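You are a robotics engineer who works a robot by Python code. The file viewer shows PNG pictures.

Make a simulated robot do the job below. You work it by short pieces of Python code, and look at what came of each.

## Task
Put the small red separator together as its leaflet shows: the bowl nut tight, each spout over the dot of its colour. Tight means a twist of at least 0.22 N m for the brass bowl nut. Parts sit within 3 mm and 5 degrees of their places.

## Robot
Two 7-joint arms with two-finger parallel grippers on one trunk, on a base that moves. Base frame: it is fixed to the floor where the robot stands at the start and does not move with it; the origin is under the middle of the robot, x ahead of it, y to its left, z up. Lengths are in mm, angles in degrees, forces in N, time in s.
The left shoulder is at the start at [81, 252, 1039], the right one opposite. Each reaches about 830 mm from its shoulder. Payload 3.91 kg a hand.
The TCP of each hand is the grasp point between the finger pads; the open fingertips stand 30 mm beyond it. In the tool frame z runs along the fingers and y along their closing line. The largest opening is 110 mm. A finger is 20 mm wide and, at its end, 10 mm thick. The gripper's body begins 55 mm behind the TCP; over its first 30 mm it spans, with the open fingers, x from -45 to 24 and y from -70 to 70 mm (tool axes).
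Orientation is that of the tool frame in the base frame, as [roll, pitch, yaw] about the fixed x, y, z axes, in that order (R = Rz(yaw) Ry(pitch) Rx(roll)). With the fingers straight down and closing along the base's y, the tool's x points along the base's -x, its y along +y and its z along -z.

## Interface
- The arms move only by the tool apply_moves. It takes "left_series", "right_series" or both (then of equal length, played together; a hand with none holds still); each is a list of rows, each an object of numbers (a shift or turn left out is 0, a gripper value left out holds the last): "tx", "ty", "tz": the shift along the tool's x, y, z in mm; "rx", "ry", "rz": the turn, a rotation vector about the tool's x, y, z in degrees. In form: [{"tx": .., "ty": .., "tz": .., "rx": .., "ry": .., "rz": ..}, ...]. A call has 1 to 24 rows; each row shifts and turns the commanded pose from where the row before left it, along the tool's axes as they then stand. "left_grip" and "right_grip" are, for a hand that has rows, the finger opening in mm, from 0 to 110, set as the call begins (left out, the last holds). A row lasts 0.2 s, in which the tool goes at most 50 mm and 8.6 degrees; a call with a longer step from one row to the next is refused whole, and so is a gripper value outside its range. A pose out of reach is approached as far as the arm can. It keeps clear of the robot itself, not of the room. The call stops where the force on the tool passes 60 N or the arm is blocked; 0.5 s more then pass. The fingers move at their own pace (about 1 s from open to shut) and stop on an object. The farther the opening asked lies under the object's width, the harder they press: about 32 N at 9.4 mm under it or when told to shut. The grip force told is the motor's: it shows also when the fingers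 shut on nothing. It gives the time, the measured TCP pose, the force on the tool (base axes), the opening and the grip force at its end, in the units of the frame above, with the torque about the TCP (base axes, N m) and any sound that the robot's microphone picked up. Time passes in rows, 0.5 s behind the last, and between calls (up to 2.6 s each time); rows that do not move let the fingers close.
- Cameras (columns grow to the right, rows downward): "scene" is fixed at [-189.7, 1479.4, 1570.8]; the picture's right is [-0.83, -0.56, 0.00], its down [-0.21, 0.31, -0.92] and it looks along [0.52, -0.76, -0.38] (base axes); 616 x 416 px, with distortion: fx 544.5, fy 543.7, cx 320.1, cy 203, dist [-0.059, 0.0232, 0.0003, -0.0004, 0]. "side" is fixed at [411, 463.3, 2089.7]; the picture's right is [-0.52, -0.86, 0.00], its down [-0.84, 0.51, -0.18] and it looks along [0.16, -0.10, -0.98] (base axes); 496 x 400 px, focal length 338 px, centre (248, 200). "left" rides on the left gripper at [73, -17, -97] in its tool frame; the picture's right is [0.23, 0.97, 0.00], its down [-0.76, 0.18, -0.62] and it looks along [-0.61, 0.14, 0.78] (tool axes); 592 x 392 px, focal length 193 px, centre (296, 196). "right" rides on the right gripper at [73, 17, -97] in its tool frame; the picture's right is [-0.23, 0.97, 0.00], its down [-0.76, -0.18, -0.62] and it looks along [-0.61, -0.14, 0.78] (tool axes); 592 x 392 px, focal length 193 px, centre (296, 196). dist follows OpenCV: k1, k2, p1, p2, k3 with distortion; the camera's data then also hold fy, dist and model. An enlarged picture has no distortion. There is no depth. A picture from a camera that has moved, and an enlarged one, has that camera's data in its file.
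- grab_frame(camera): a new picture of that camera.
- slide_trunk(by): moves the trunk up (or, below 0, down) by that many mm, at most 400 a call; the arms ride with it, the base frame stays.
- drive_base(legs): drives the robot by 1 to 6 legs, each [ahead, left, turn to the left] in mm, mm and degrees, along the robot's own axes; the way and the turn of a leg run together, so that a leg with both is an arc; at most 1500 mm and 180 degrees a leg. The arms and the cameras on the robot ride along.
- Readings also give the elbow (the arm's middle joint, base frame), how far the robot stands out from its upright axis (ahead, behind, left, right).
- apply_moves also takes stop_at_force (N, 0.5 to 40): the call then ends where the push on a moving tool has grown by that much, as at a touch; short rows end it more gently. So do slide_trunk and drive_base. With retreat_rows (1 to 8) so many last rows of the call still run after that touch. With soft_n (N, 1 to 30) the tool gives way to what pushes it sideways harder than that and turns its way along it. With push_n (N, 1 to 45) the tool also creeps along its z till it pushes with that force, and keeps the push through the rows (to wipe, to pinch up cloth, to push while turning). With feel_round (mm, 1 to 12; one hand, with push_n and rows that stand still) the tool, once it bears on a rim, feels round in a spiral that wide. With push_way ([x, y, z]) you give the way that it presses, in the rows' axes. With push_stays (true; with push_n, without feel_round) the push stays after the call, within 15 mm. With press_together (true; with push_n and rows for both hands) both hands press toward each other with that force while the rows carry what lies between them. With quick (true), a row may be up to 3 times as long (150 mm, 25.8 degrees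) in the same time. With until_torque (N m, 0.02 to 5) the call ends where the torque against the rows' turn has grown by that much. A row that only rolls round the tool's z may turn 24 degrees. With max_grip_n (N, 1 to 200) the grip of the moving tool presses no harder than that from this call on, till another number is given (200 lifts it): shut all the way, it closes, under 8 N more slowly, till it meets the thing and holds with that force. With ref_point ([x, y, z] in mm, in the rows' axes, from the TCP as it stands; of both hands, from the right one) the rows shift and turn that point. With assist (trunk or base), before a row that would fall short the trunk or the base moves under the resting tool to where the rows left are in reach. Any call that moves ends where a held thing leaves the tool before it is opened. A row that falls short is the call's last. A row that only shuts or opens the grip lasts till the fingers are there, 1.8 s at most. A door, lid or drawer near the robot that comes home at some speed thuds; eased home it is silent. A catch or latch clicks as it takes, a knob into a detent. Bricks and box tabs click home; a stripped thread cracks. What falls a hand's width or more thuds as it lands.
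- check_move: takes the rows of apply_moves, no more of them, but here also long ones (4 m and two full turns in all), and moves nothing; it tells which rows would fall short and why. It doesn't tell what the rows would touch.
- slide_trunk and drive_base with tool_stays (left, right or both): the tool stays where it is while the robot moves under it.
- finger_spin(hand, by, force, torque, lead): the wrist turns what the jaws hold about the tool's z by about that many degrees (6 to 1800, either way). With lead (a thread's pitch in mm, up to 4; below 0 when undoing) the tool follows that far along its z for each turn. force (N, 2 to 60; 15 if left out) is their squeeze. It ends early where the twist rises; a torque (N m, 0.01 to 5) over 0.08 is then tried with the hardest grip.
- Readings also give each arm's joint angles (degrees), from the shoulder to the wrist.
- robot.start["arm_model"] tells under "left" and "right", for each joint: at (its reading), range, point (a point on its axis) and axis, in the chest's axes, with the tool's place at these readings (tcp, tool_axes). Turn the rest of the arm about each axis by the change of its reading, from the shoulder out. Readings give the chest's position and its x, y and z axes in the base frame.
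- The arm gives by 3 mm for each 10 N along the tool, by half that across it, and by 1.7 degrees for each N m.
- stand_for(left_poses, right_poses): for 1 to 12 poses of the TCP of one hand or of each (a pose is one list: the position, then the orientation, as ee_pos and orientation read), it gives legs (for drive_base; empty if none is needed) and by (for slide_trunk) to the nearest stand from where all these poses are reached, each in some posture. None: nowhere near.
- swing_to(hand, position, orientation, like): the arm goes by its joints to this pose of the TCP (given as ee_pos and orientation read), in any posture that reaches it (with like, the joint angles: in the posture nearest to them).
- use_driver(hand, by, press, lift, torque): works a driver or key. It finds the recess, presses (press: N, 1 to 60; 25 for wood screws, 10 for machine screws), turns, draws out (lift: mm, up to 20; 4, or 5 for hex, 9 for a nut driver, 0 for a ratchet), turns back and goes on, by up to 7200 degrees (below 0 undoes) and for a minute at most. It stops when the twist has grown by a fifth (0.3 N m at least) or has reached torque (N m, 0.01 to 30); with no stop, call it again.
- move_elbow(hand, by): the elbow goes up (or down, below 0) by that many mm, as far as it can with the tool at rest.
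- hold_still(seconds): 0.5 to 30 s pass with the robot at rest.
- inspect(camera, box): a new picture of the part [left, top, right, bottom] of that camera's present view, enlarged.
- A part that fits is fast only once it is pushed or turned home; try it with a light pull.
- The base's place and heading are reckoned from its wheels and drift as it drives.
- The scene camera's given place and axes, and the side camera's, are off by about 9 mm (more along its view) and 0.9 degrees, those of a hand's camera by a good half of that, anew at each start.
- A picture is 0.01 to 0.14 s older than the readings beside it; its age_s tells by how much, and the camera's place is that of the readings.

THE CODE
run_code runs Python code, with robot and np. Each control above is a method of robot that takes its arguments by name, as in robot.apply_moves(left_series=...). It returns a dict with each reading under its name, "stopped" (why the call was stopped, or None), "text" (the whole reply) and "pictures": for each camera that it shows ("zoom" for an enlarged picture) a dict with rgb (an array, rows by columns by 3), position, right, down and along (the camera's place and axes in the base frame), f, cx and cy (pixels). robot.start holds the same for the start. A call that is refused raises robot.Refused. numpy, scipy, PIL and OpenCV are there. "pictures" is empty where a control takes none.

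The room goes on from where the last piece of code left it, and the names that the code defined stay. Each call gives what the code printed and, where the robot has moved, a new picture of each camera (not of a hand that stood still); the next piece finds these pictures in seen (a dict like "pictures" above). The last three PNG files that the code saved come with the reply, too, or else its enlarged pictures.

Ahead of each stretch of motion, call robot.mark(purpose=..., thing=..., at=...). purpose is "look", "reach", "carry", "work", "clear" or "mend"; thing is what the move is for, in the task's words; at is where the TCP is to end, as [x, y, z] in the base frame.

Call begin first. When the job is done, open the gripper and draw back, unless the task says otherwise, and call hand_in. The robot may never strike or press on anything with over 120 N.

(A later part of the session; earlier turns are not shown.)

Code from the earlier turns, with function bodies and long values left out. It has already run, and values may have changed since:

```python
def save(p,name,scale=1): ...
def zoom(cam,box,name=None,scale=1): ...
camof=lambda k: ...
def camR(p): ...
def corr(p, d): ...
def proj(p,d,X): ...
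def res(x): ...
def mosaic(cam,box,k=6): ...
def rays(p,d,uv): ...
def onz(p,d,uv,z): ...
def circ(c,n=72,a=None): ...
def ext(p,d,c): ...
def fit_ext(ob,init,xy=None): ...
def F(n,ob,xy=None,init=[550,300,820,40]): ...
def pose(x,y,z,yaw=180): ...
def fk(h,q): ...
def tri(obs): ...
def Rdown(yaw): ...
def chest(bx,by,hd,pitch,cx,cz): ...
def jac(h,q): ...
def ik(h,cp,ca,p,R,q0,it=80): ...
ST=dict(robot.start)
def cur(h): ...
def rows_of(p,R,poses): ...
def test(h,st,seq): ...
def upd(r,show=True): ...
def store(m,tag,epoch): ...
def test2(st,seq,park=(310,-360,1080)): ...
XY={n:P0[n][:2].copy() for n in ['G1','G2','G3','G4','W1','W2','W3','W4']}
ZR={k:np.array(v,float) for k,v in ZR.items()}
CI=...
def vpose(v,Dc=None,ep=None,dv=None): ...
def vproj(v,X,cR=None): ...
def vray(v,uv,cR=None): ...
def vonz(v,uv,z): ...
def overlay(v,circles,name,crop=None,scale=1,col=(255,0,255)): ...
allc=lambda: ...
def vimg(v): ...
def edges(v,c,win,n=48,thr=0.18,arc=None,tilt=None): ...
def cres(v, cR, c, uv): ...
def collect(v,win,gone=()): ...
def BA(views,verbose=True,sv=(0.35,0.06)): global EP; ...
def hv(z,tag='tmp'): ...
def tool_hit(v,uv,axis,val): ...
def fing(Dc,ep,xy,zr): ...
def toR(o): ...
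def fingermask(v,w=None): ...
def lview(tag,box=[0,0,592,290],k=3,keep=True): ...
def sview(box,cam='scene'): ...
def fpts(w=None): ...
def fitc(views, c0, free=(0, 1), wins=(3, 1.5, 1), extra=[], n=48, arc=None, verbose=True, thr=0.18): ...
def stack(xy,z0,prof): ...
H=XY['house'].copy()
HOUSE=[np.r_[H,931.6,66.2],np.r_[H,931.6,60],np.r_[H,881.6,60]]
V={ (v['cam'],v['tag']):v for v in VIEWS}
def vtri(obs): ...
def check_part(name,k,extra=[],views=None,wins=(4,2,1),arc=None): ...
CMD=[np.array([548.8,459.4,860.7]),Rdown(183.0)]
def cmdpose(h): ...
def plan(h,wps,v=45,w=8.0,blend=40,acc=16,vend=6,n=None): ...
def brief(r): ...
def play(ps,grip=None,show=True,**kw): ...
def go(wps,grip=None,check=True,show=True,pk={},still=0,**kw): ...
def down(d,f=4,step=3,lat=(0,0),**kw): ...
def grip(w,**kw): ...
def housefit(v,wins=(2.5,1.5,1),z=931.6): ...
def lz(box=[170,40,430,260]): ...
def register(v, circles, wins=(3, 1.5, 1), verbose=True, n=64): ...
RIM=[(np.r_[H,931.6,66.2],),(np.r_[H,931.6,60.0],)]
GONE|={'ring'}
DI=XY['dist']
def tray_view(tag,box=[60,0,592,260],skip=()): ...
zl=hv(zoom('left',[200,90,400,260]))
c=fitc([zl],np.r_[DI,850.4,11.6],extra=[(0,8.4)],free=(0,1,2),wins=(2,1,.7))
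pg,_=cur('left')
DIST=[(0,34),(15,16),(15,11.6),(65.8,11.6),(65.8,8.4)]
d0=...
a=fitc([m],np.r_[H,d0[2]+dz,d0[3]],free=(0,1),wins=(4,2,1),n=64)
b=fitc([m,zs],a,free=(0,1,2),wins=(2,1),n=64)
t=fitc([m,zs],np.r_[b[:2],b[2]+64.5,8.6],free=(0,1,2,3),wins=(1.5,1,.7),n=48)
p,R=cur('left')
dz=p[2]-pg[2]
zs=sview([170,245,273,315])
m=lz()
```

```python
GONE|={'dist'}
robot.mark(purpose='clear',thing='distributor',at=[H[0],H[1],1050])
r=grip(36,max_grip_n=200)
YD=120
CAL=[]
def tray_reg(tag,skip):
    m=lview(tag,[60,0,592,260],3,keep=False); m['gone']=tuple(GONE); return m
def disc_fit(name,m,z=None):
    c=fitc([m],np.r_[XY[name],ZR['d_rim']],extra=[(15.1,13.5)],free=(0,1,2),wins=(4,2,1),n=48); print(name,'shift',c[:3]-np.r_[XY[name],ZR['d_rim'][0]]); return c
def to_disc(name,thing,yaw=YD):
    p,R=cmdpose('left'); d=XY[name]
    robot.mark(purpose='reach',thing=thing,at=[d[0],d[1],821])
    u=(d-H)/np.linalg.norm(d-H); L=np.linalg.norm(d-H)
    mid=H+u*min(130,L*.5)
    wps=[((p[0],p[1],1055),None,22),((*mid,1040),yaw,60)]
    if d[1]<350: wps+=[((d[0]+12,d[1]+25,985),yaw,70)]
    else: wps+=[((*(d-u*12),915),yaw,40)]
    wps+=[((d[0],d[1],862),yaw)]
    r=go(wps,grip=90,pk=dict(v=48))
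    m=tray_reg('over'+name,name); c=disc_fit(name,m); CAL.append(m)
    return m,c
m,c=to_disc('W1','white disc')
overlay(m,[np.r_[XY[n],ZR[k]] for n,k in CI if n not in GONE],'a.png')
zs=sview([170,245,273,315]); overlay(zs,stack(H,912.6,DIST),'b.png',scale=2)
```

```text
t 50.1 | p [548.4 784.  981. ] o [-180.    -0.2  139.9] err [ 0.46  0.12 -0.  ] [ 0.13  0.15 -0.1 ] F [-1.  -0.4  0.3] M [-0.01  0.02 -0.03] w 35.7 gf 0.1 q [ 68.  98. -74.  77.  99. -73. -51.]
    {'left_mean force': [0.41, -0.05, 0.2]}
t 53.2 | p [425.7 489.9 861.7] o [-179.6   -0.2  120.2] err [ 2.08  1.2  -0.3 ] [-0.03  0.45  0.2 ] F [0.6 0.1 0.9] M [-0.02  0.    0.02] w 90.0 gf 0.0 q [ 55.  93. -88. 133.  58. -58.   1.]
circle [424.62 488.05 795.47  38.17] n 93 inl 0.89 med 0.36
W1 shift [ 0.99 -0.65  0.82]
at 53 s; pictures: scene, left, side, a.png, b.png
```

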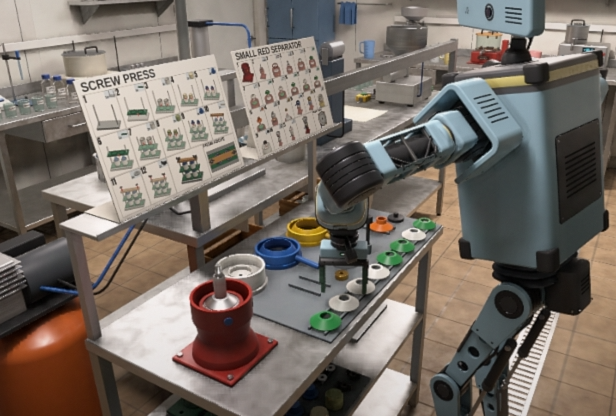

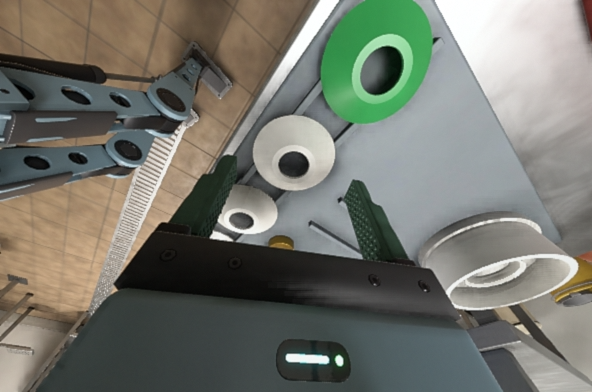

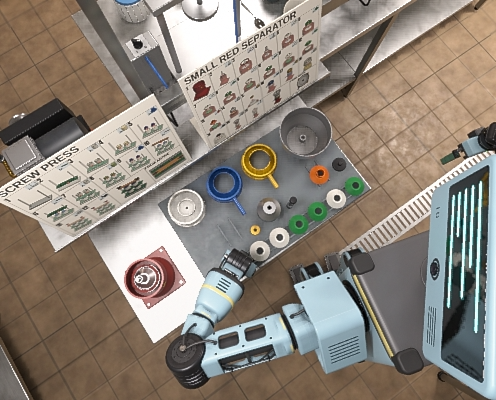

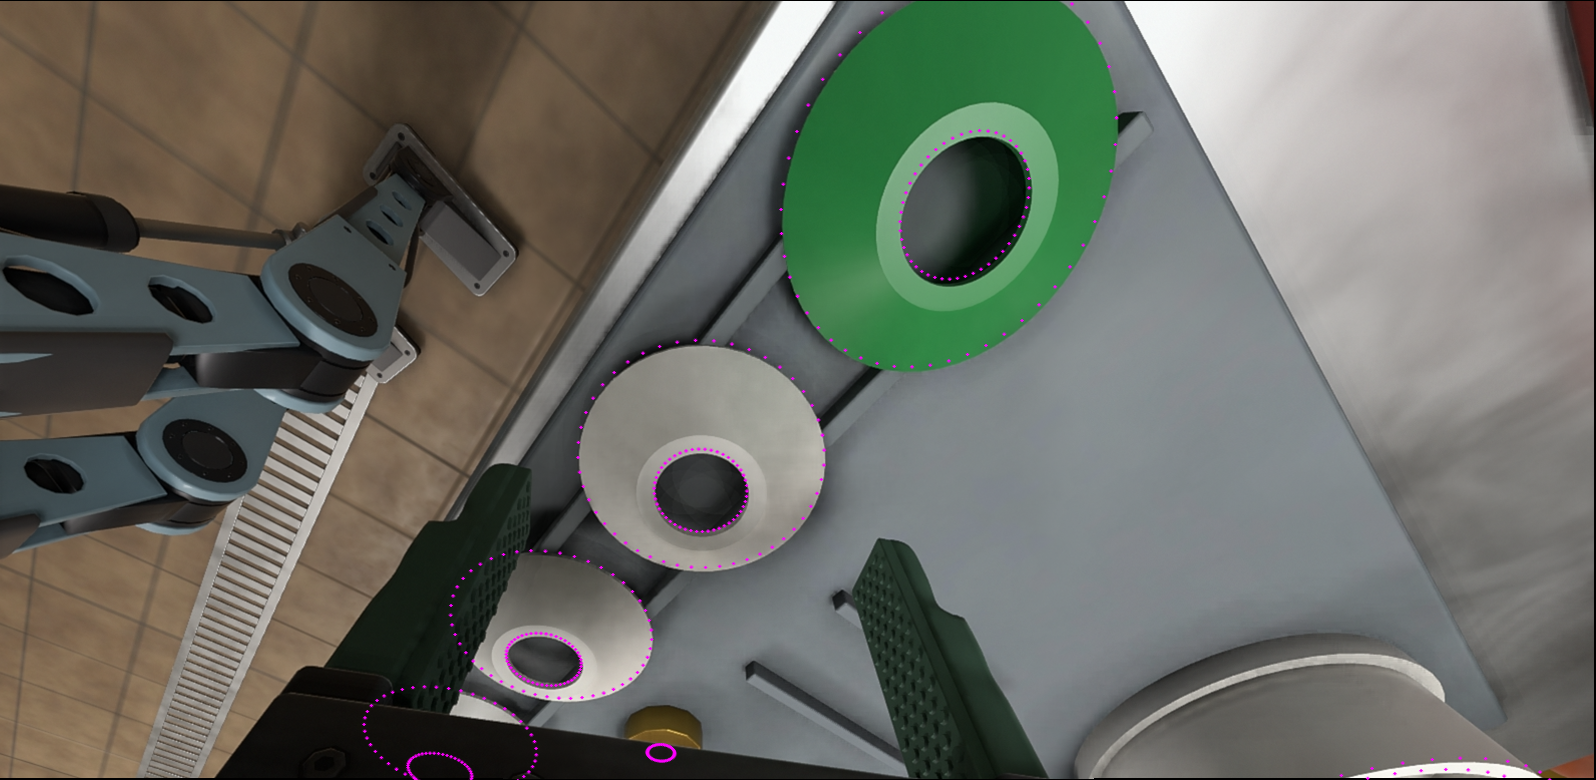

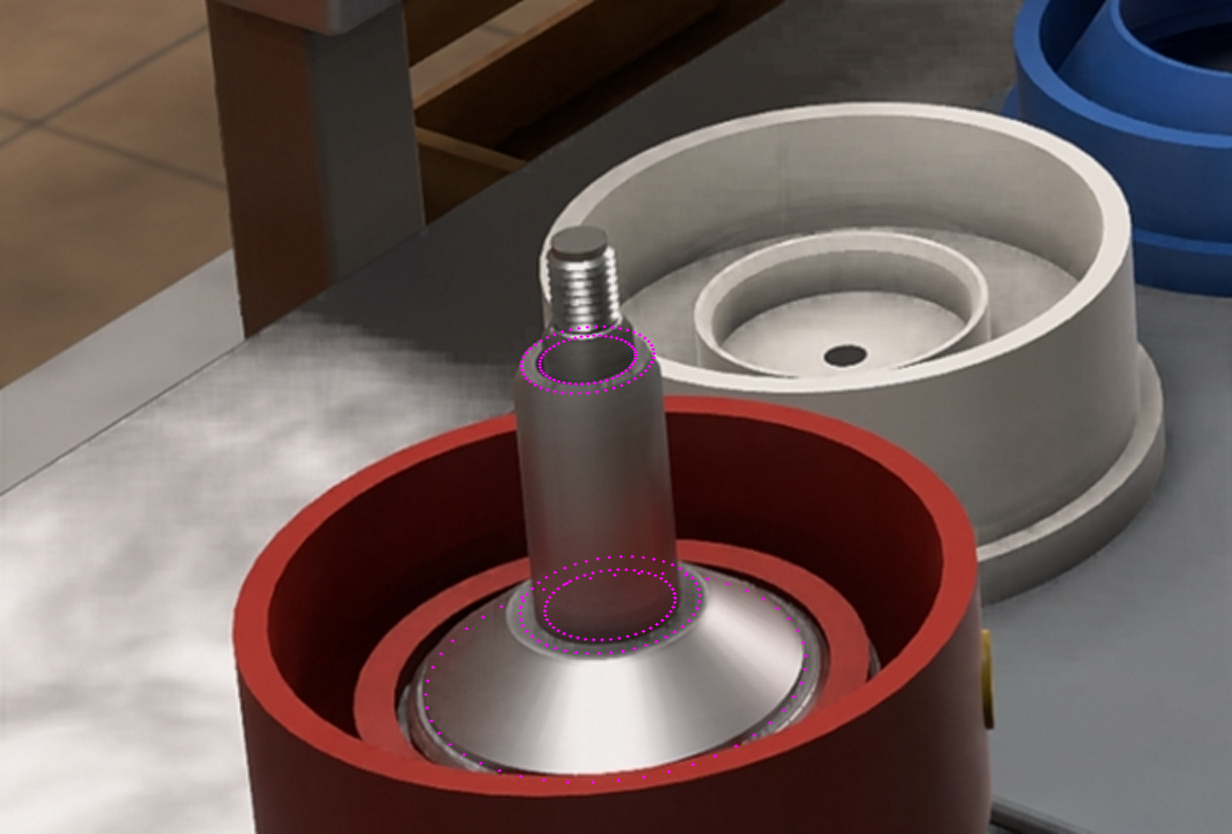

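```python
DISC=[(0,38.17),(15.1,18.3),(15.1,13.5)]
OFF=np.array([1.0,-1.8])   # commanded place that centres a part held at the TCP, learnt as we go
def disc_pick(name,c,thing,yaw=YD,zt=820.5):
    p,R=cur('left'); e=np.clip(p[:2]-CMD[0][:2],-2,2)
    tg=0.5*(c[:2]+XY[name])-0.5*e
    r=go([((*tg,842),yaw,6),((*tg,zt),yaw)],pk=dict(v=18),check=False)
    r=grip(0,max_grip_n=18)
    assert 73<ST['left_grip_width']<78, 'no disc'
    GONE.add(name)
    return cur('left')[0]
def disc_carry(name,thing,pg,yaw=YD,zstop=1003):
    d=XY[name]; u=(d-H)/np.linalg.norm(d-H); L=np.linalg.norm(d-H); T=H+OFF
    robot.mark(purpose='carry',thing=thing,at=[T[0],T[1],960])
    wps=[((*(d-u*4),880),yaw,25)] if d[1]>350 else [((d[0],d[1]+5,975),yaw,50)]
    wps+=[((*(H+u*min(110,L*.45)),1052),YD,50),((*T,1054),YD,18),((*T,zstop),YD)]
    r=go(wps,pk=dict(v=48))
    return disc_meas(pg)
def disc_meas(pg,save_=True):
    p,R=cur('left'); z=794.7+p[2]-pg[2]
    zs=sview([165,235,268,315]); m=lz([170,20,430,260]); register(m,RIM,wins=(5,2.5,1.2,1))
    h=fitc([m],np.r_[H,z+15.1+.7,13.5],extra=[(0,18.3)],free=(0,1),wins=(3,1.5,1),verbose=False)
    h=fitc([m,zs],h,free=(0,1,2),wins=(1.5,1,.7))
    b=fitc([m,zs],np.r_[h[:2],h[2]-15.1,38.17],free=(0,1,2),wins=(2,1,.7))
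    print('hole off',h[:2]-H,'rim off',b[:2]-H,'dz',h[2]-b[2])
    if save_: overlay(zs,[h,b],'a.png',scale=1.5); overlay(m,[h,b]+HOUSE[:2],'b.png')
    return h,b
pg=disc_pick('W1',c,'white disc')
h,b=disc_carry('W1','white disc',pg)
```

```text
t 54.4 | p [423.8 485.7 820.5] o [-179.6   -0.2  120.2] err [ 0.68 -2.07  0.  ] [-0.03  0.45  0.2 ] F [ 0.2 -0.5  0.1] M [-0.02  0.01 -0.02] w 90.0 gf 0.2 q [ 52.  88. -90. 128.  52. -54.   4.]
t 55.6 | p [423.9 485.7 820.5] o [-179.6   -0.2  120.2] err [ 0.78 -2.07  0.  ] [-0.03  0.45  0.2 ] F [0.  0.1 0.8] M [ 0.02  0.   -0.02] w 74.9 gf 18.8 q [ 52.  88. -90. 128.  52. -54.   4.]
    {'left_mean force': [0.19, -0.07, 0.09]}
t 58.7 | p [ 547.4  783.7 1001.3] o [-179.9    0.   120.1] err [-0.44 -0.38 -1.7 ] [-0.05  0.09  0.1 ] F [0.6 0.8 0.4] M [-0.03 -0.05  0.03] w 74.9 gf 18.4 q [ 66.  99. -70.  77.  99. -76. -70.]
reg [-2.04  1.77  0.34  0.01  0.02  0.  ] n 82 inl 0.89
circle [547.3  786.76 992.42  13.5 ] n 90 inl 0.71 med 0.61
circle [547.66 786.53 977.13  38.17] n 78 inl 0.90 med 0.39
hole off [0.46 0.88] rim off [0.82 0.65] dz 15.291895644474153
at 59 s; pictures: scene, left, side, a.png, b.png
```

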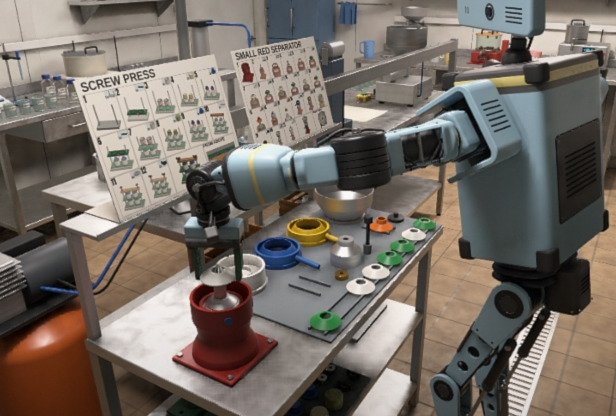

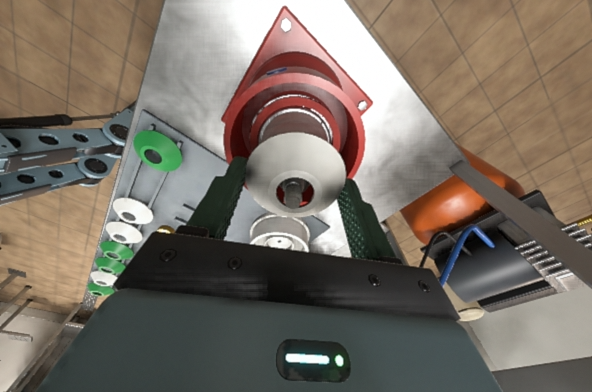

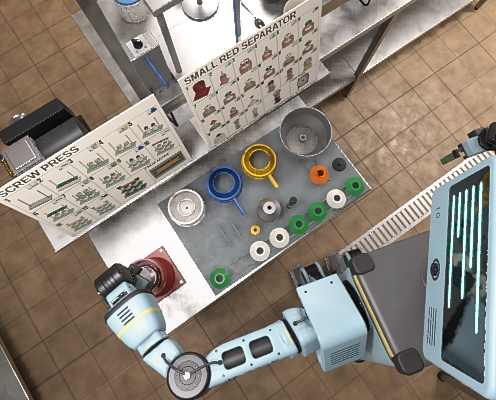

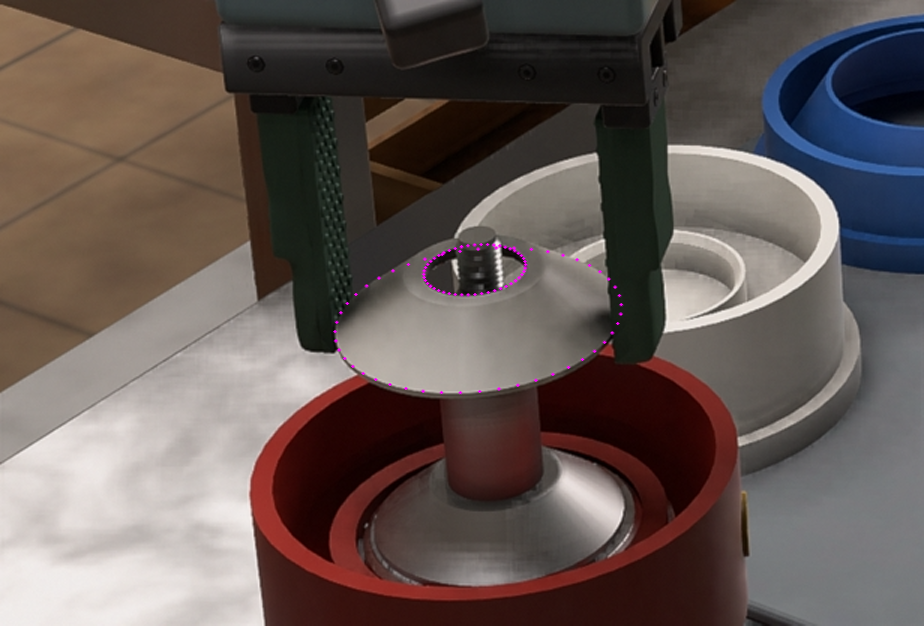

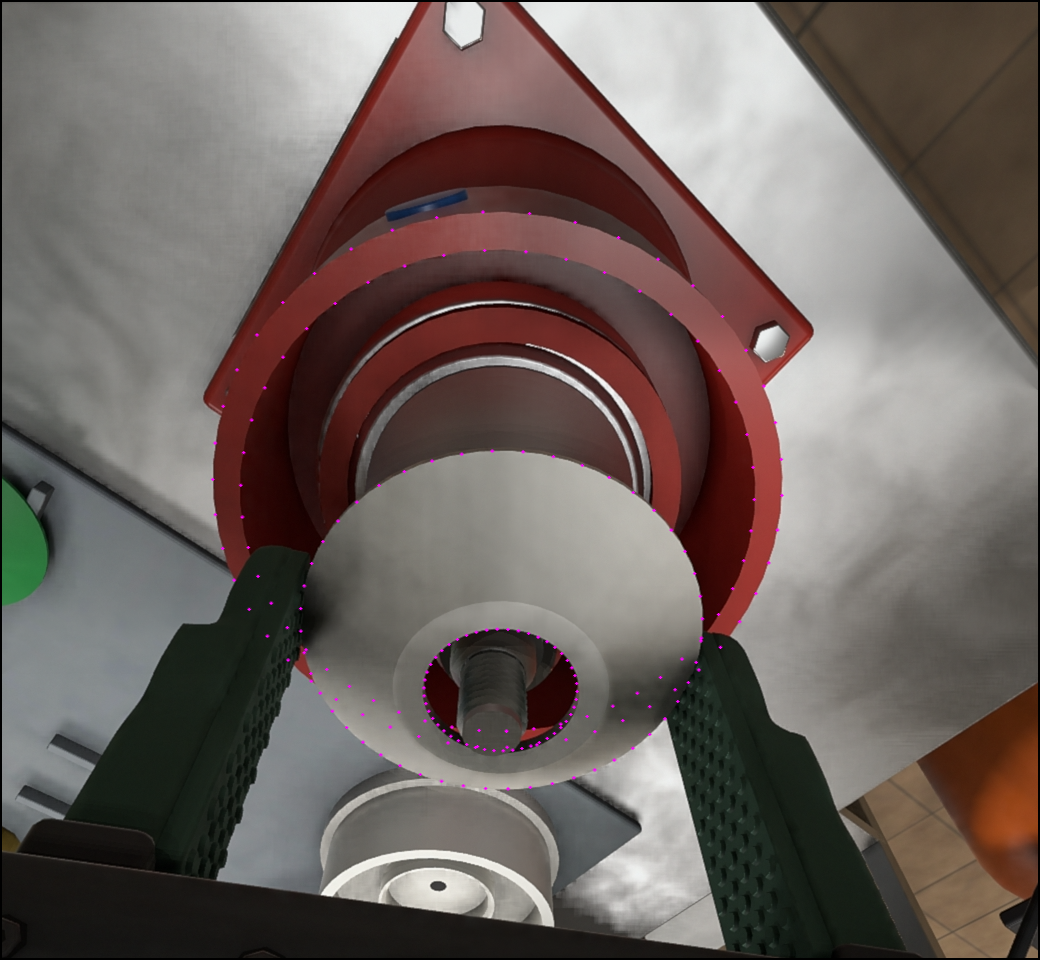

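```python
def disc_set(h,b,zc,thing):
    off=0.5*(h[:2]+b[:2])-H
    assert np.linalg.norm(off)<4.5
    p,R=cmdpose('left')
    r=down(p[2]-zc,f=4,step=5,lat=-off)
    if r['stopped'] and CMD[0][2]>zc+3: print('early stop'); return False
    robot.mark(purpose='clear',thing=thing,at=[H[0],H[1],1055])
    r=grip(86)
    return True
def stack_top(z0,save_=True):
    zs=sview([170,245,273,315]); m=lz([170,20,430,260]); register(m,RIM,wins=(5,2.5,1.2,1),verbose=False)
    best=None
    for z in np.arange(z0-4,z0+4.1,2):
        try: c=fitc([m,zs],np.r_[H,z,38.17],free=(2,),wins=(1,.7),verbose=False)
        except Exception: continue
        print(np.round(c[2],1),end=' ')
    print()
    if save_: overlay(zs,[np.r_[H,z0,38.17],np.r_[H,z0+15.1,18.3]],'a.png',scale=1.5); overlay(m,[np.r_[H,z0,38.17],np.r_[H,z0+15.1,18.3]],'b.png')
    return m,zs
ok=disc_set(h,b,952.5,'white disc')
m,zs=stack_top(915.5)
```

```text
t 61.3 | p [547.3 782.6 950.9] o [-179.8    0.   120.1] err [ 0.1  -0.72 -1.6 ] [-0.1   0.17  0.1 ] F [-0.1  0.6  1.2] M [ 0.02  0.02 -0.03] w 74.9 gf 19.1 q [ 63.  96. -75.  76. 101. -68. -71.]
t 62.1 | p [547.  782.7 951.1] o [-179.9    0.   120.1] err [-0.2  -0.62 -1.4 ] [-0.05  0.09  0.1 ] F [-0.8 -0.4 -0.1] M [-0.01  0.    0.04] w 85.9 gf 0.1 q [ 63.  97. -75.  76. 101. -68. -71.]
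    {'left_mean force': [-0.04, 0.2, 0.02]}
911.7 913.0 916.3 917.9 918.2
at 62 s; pictures: scene, left, side, a.png, b.png
```

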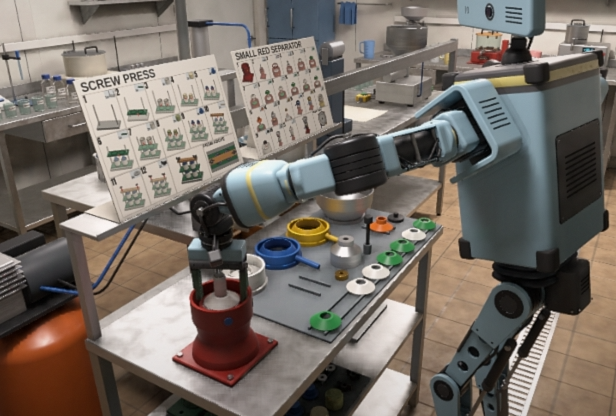

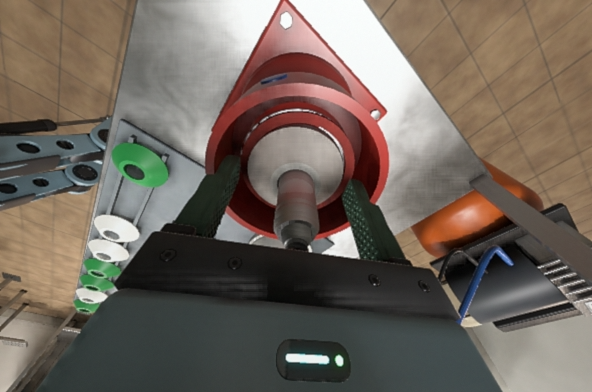

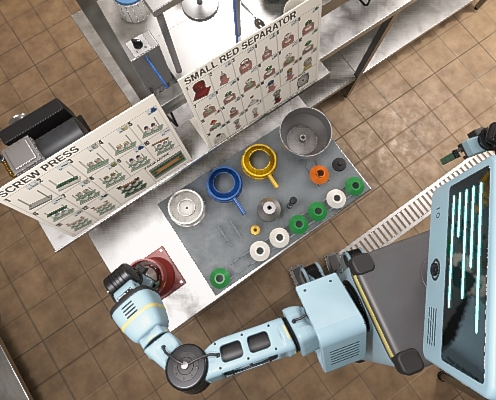

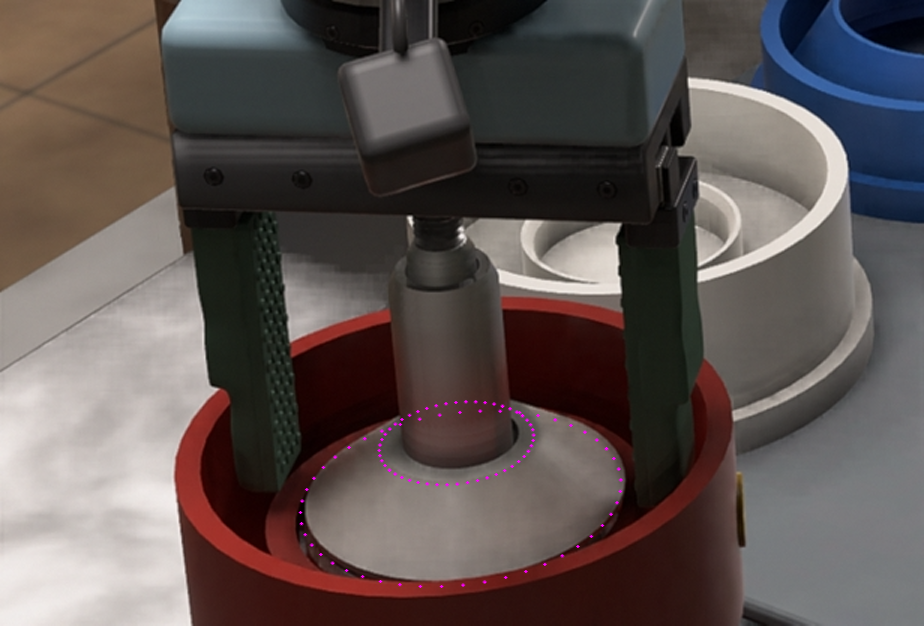

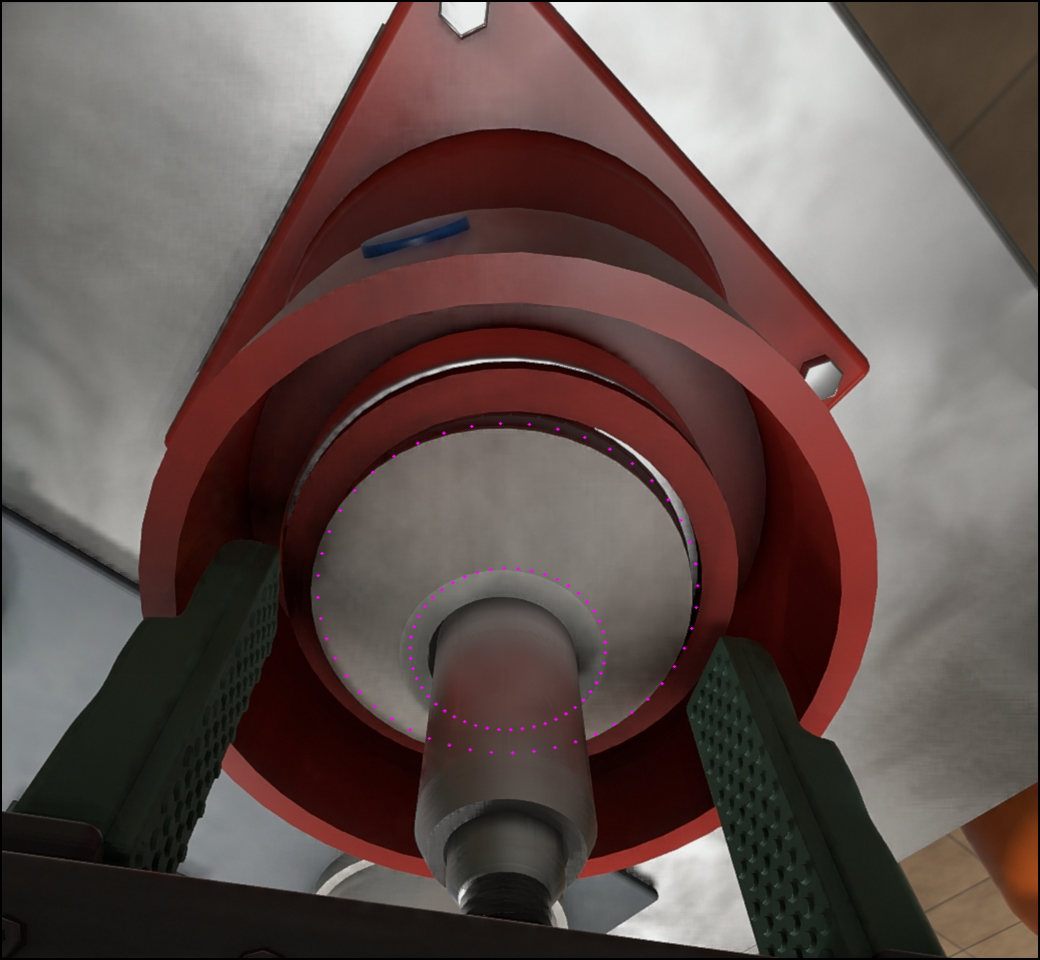

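```python
def stack_top(z0,m=None,zs=None):
    if m is None:
        zs=sview([170,245,273,315]); m=lz([170,20,430,260]); register(m,RIM,wins=(5,2.5,1.2,1),verbose=False)
    t=fitc([m,zs],np.r_[H,z0+15.1,18.3],free=(0,1,2),wins=(2,1.2,.7),thr=0.08)
    b=fitc([m,zs],np.r_[t[:2],t[2]-15.1,38.17],free=(0,1,2),wins=(1.2,.7))
    overlay(zs,[t,b],'c.png',scale=1.5)
    return t,b
t,b0=stack_top(916.5,m,zs)
OFF=np.array([0.4,-2.4])
m,c=to_disc('G1','green disc')
assert np.linalg.norm(c[:2]-XY['G1'])<3
pg=disc_pick('G1',c,'green disc')
h,b=disc_carry('G1','green disc',pg)
```

```text
circle [544.63 786.35 934.58  18.3 ] n 65 inl 0.55 med 0.84
circle [546.33 784.74 916.63  38.17] n 81 inl 0.98 med 0.16
t 64.9 | p [419.  578.3 862.5] o [-179.9    0.   120.1] err [ 0.5  -0.45  0.5 ] [-0.05  0.09  0.1 ] F [ 0.6 -0.4 -0.7] M [ 0.    0.   -0.02] w 89.8 gf 0.1 q [ 58. 103. -94. 125.  68. -47. -18.]
circle [420.47 578.01 795.04  38.17] n 96 inl 0.96 med 0.36
G1 shift [ 1.97 -0.74  0.39]
t 66.2 | p [419.5 578.7 820.8] o [-179.8    0.   120.1] err [0.26 0.1  0.3 ] [-0.1   0.17  0.1 ] F [-0.2  0.1  0.2] M [ 0.    0.04 -0.02] w 89.8 gf 0.1 q [ 56.  97. -96. 120.  63. -42. -14.]
t 67.4 | p [419.3 578.7 820.7] o [-179.8    0.   120.1] err [0.06 0.1  0.2 ] [-0.1   0.17  0.1 ] F [ 0.   0.2 -0.3] M [ 0.   -0.03 -0.02] w 75.2 gf 19.7 q [ 56.  97. -96. 120.  63. -42. -14.]
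    {'left_mean force': [-0.39, 0.06, -0.26]}
t 70.3 | p [ 547.   784.  1002.8] o [-179.8    0.   120.1] err [-0.24  0.52 -0.2 ] [-0.1   0.17  0.1 ] F [-0.1 -0.7 -0.3] M [0. 0. 0.] w 75.2 gf 18.7 q [ 66. 100. -70.  78.  99. -76. -70.]
reg [ 0.29  1.39  0.74  0.01  0.04 -0.  ] n 85 inl 0.92
circle [547.26 785.15 993.76  13.5 ] n 86 inl 0.69 med 0.59
circle [547.7  785.14 978.58  38.17] n 75 inl 0.75 med 0.31
hole off [ 0.42 -0.73] rim off [ 0.87 -0.75] dz 15.174479855832601
at 70 s; pictures: scene, left, side, c.png, a.png, b.png
```

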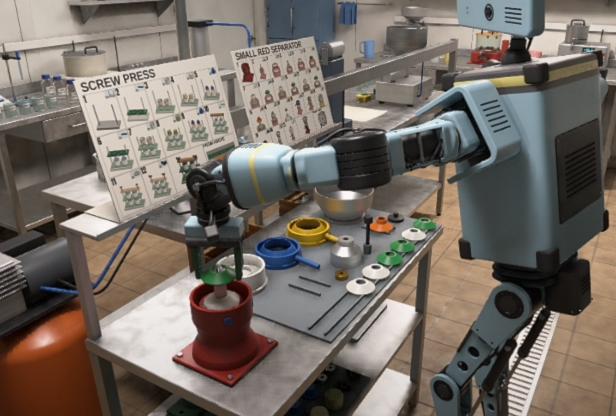

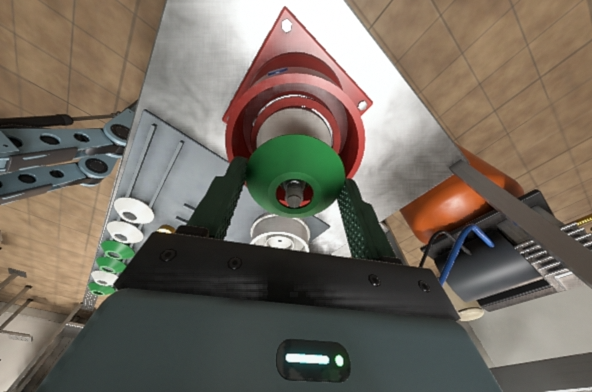

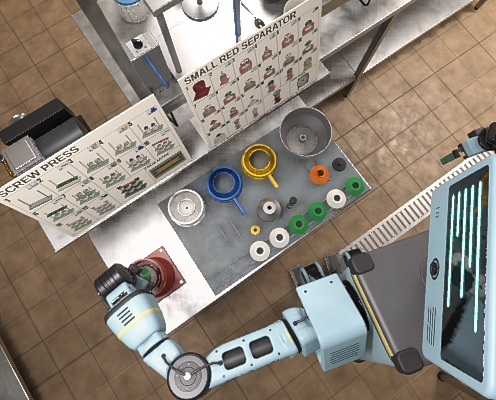

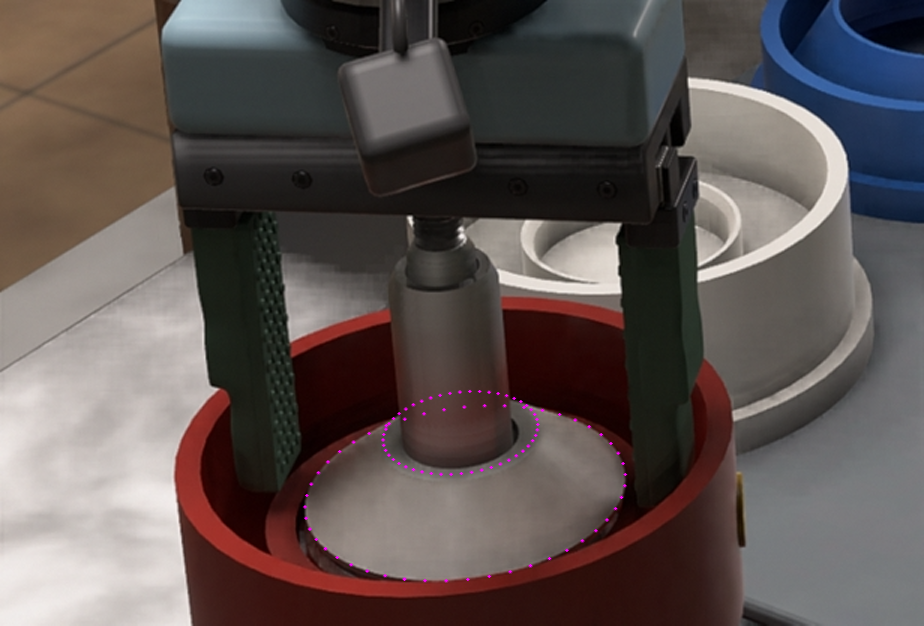

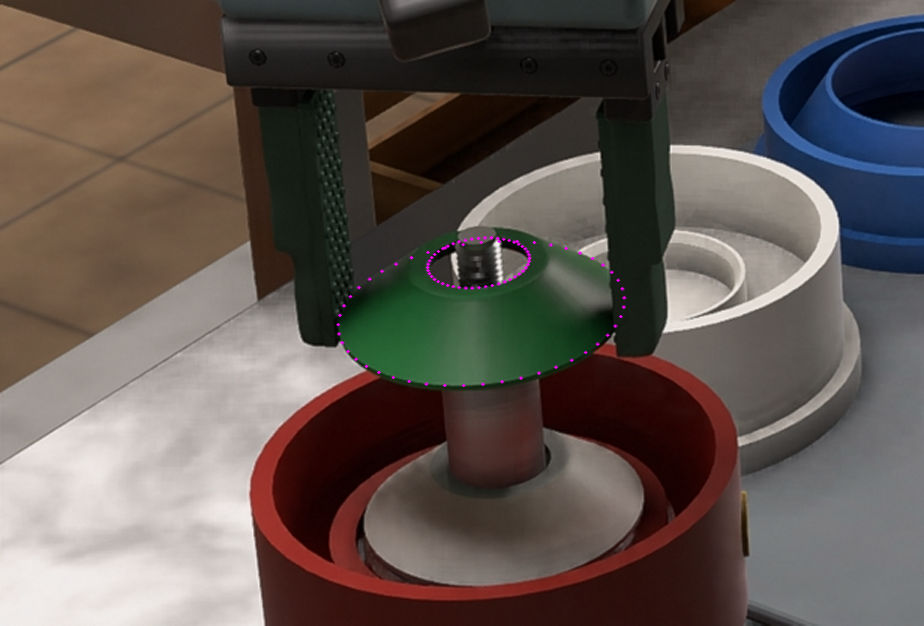

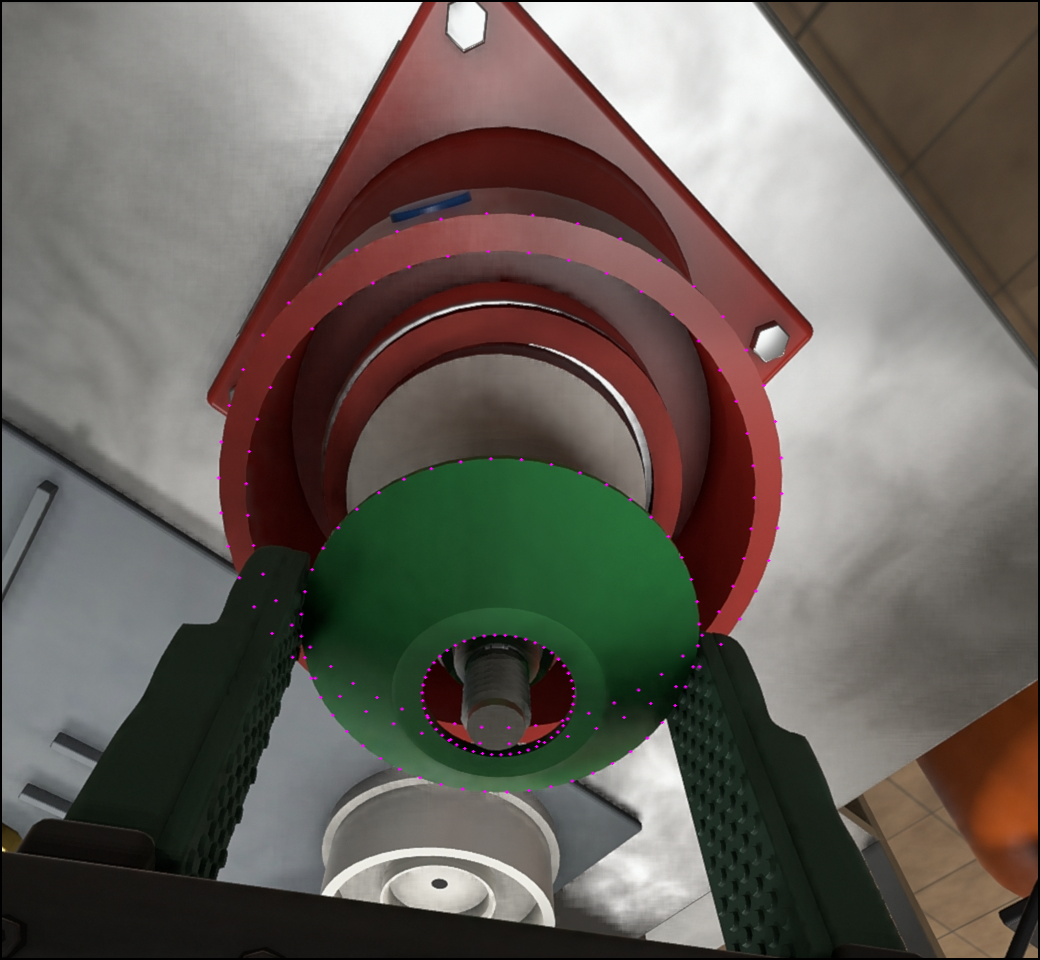

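```python
OFF=np.array([0.1,-2.0])
ok=disc_set(h,b,952.5,'green disc')
def stack_top(z0):
    zs=sview([170,245,273,315]); m=lz([170,20,430,260]); register(m,RIM,wins=(5,2.5,1.2,1),verbose=False)
    res=[]
    for z in (z0-1.5,z0,z0+1.5):
        b=fitc([m,zs],np.r_[H,z,38.17],free=(0,1,2),wins=(1.5,1,.7)); res.append(b)
    b=res[1]
    overlay(zs,[np.r_[b[:2],b[2]+15.1,18.3],b],'c.png',scale=2)
    return b
b0=stack_top(920.5)
```

```text
t 72.9 | p [546.9 784.1 951.1] o [-179.8    0.   120.1] err [ 0.3  -0.12 -1.4 ] [-0.1   0.17  0.1 ] F [-0.3  0.4  0.2] M [-0.02 -0.02  0.  ] w 75.2 gf 18.8 q [ 63.  97. -75.  75. 101. -68. -71.]
t 73.5 | p [546.5 783.  951.9] o [-179.8    0.   120.1] err [-0.1  -1.22 -0.6 ] [-0.1   0.17  0.1 ] F [-0.3 -0.2  0.2] M [ 0.   -0.02  0.02] w 86.0 gf 0.0 q [ 63.  97. -75.  75. 101. -68. -71.]
    {'left_mean force': [-0.23, -0.06, -0.05]}
circle [546.71 785.54 920.9   38.17] n 76 inl 0.86 med 0.35
circle [546.72 785.54 920.9   38.17] n 76 inl 0.86 med 0.35
circle [546.72 785.54 920.9   38.17] n 76 inl 0.86 med 0.35
at 74 s; pictures: scene, left, side, c.png
```

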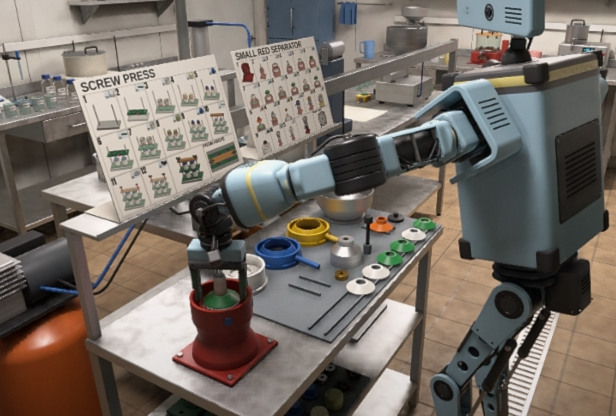

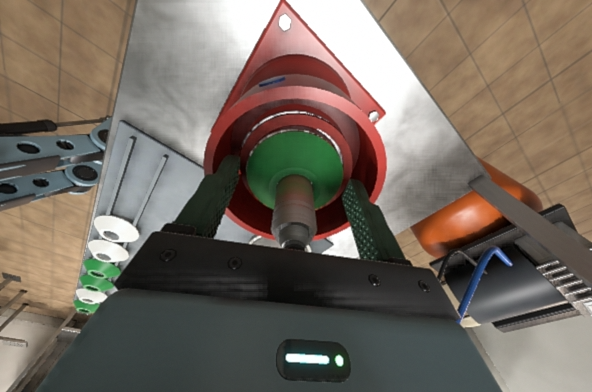

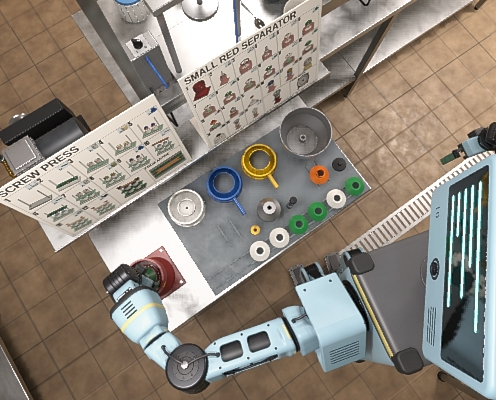

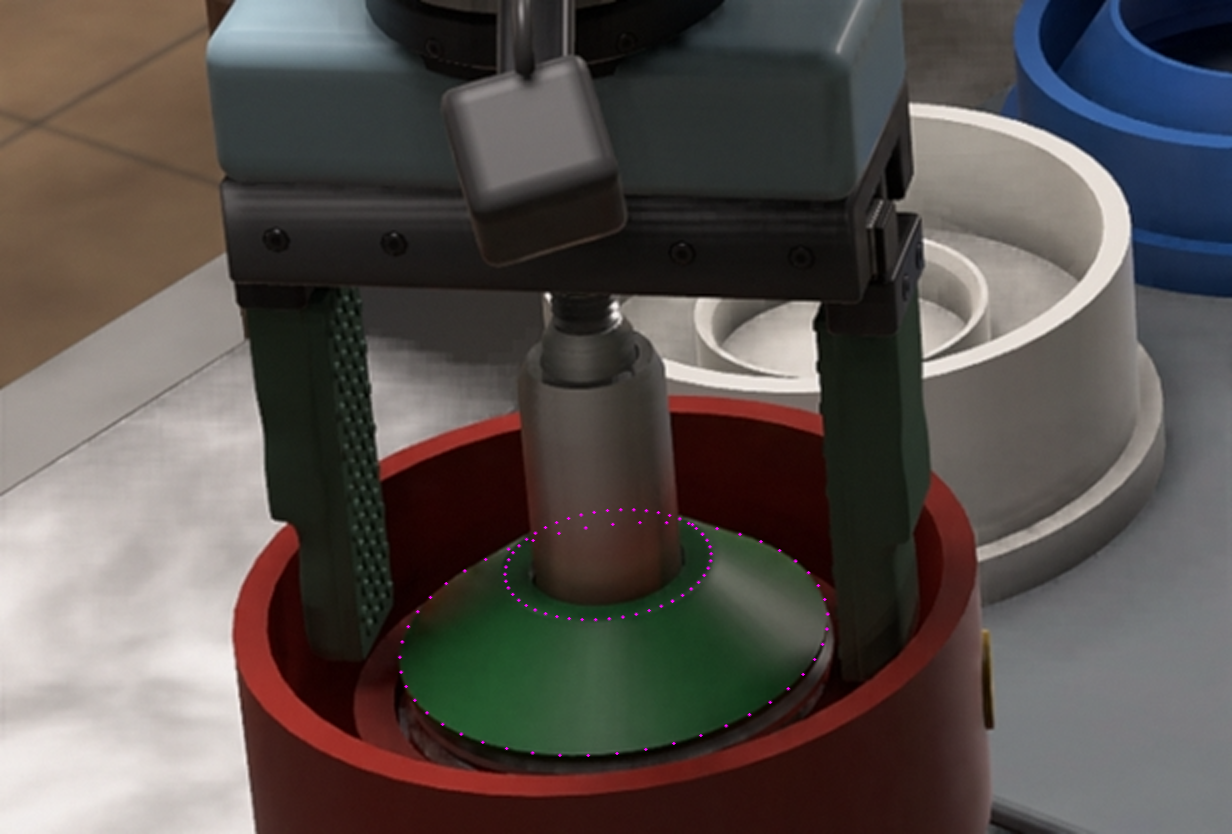

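```python
def stack_top(z0):
    zs=sview([170,245,273,315]); m=lz([170,20,430,260]); register(m,RIM,wins=(5,2.5,1.2,1),verbose=False)
    b=fitc([m,zs],np.r_[H,z0,38.17],free=(0,1,2),wins=(1.5,1,.7))
    overlay(zs,[np.r_[b[:2],b[2]+15.1,18.3],b],'c.png',scale=1.5); print('stack top',b[2],'off',b[:2]-H)
    return b
def disc_cycle(name,thing,lower,yaw=YD):
    global OFF
    m,c=to_disc(name,thing,yaw)
    assert np.linalg.norm(c[:2]-XY[name])<3.5 and abs(c[2]-795.3)<2,'disc moved'
    pg=disc_pick(name,c,thing,yaw,zt=821)
    h,b=disc_carry(name,thing,pg,yaw)
    assert abs(h[2]-b[2]-15.1)<1.5 and np.linalg.norm(h[:2]-b[:2])<1.5,'tilted'
    OFF=OFF-0.4*(0.5*(h[:2]+b[:2])-H)
    zc=max(952.5,CMD[0][2]-(b[2]-(lower+7.3)))
    assert disc_set(h,b,zc,thing)
    return stack_top(lower+4.25)
b0=disc_cycle('W2','white disc',920.9)
```

```text
t 76.8 | p [427.7 397.4 863.6] o [-179.8   -0.1  120.2] err [-1.03 -1.2   1.6 ] [-0.01  0.22  0.2 ] F [ 0.5 -0.1 -0.2] M [0.03 0.   0.01] w 89.9 gf 0.1 q [ 52.  78. -80. 137.  53. -72.  16.]
circle [431.16 398.1  795.9   38.17] n 95 inl 0.91 med 0.27
W2 shift [ 2.43 -0.49  1.25]
t 78.0 | p [430.7 396.  821.6] o [-179.8    0.   120.2] err [ 0.25 -2.95  0.6 ] [-0.1   0.17  0.2 ] F [-0.1 -0.1 -0.8] M [ 0.   -0.04  0.  ] w 89.9 gf 0.0 q [ 52.  74. -86. 131.  48. -67.  17.]
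t 79.3 | p [431.  395.9 821.5] o [-179.8    0.   120.2] err [ 0.55 -3.05  0.5 ] [-0.1   0.17  0.2 ] F [ 0.6 -0.3  0.1] M [ 0.   -0.02 -0.01] w 75.0 gf 19.5 q [ 52.  74. -86. 131.  48. -67.  17.]
    {'left_mean force': [-0.22, -0.08, 0.17]}
t 82.8 | p [ 547.3  782.4 1002.9] o [-179.8    0.   120.2] err [ 0.36 -1.48 -0.1 ] [-0.1   0.17  0.2 ] F [0.4 0.7 0.1] M [ 0.02  0.   -0.01] w 75.0 gf 18.5 q [ 64.  99. -68.  77. 100. -76. -70.]
reg [-1.35  2.65 -0.31  0.02  0.02  0.  ] n 82 inl 0.93
circle [546.66 787.01 992.94  13.5 ] n 93 inl 0.69 med 0.54
circle [547.05 786.82 977.6   38.17] n 80 inl 0.89 med 0.32
hole off [-0.18  1.13] rim off [0.21 0.94] dz 15.341058975019791
t 85.6 | p [546.4 780.5 954.2] o [-179.8    0.   120.2] err [-0.52 -2.35 -0.  ] [-0.1   0.17  0.2 ] F [0.3 0.4 0.6] M [0.   0.02 0.  ] w 75.0 gf 18.9 q [ 61.  97. -73.  76. 101. -68. -71.]
    {'stopped in row 10 (left hand)': "the force on the tool changed by as much as was asked; the commanded pose now lies on the row's line, as far along as the tool got"}
t 86.1 | p [546.4 780.5 954.1] o [-179.8    0.   120.2] err [-0.52 -2.35 -0.1 ] [-0.1   0.17  0.2 ] F [0.1 0.8 0.6] M [0.03 0.   0.04] w 86.1 gf 0.1 q [ 61.  97. -73.  76. 101. -68. -71.]
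    {'left_mean force': [0.14, 0.2, 0.45]}
circle [546.17 785.3  924.69  38.17] n 82 inl 0.99 med 0.13
stack top 924.68675285027 off [-0.67 -0.58]
at 86 s; pictures: scene, side, a.png, b.png, c.png
```

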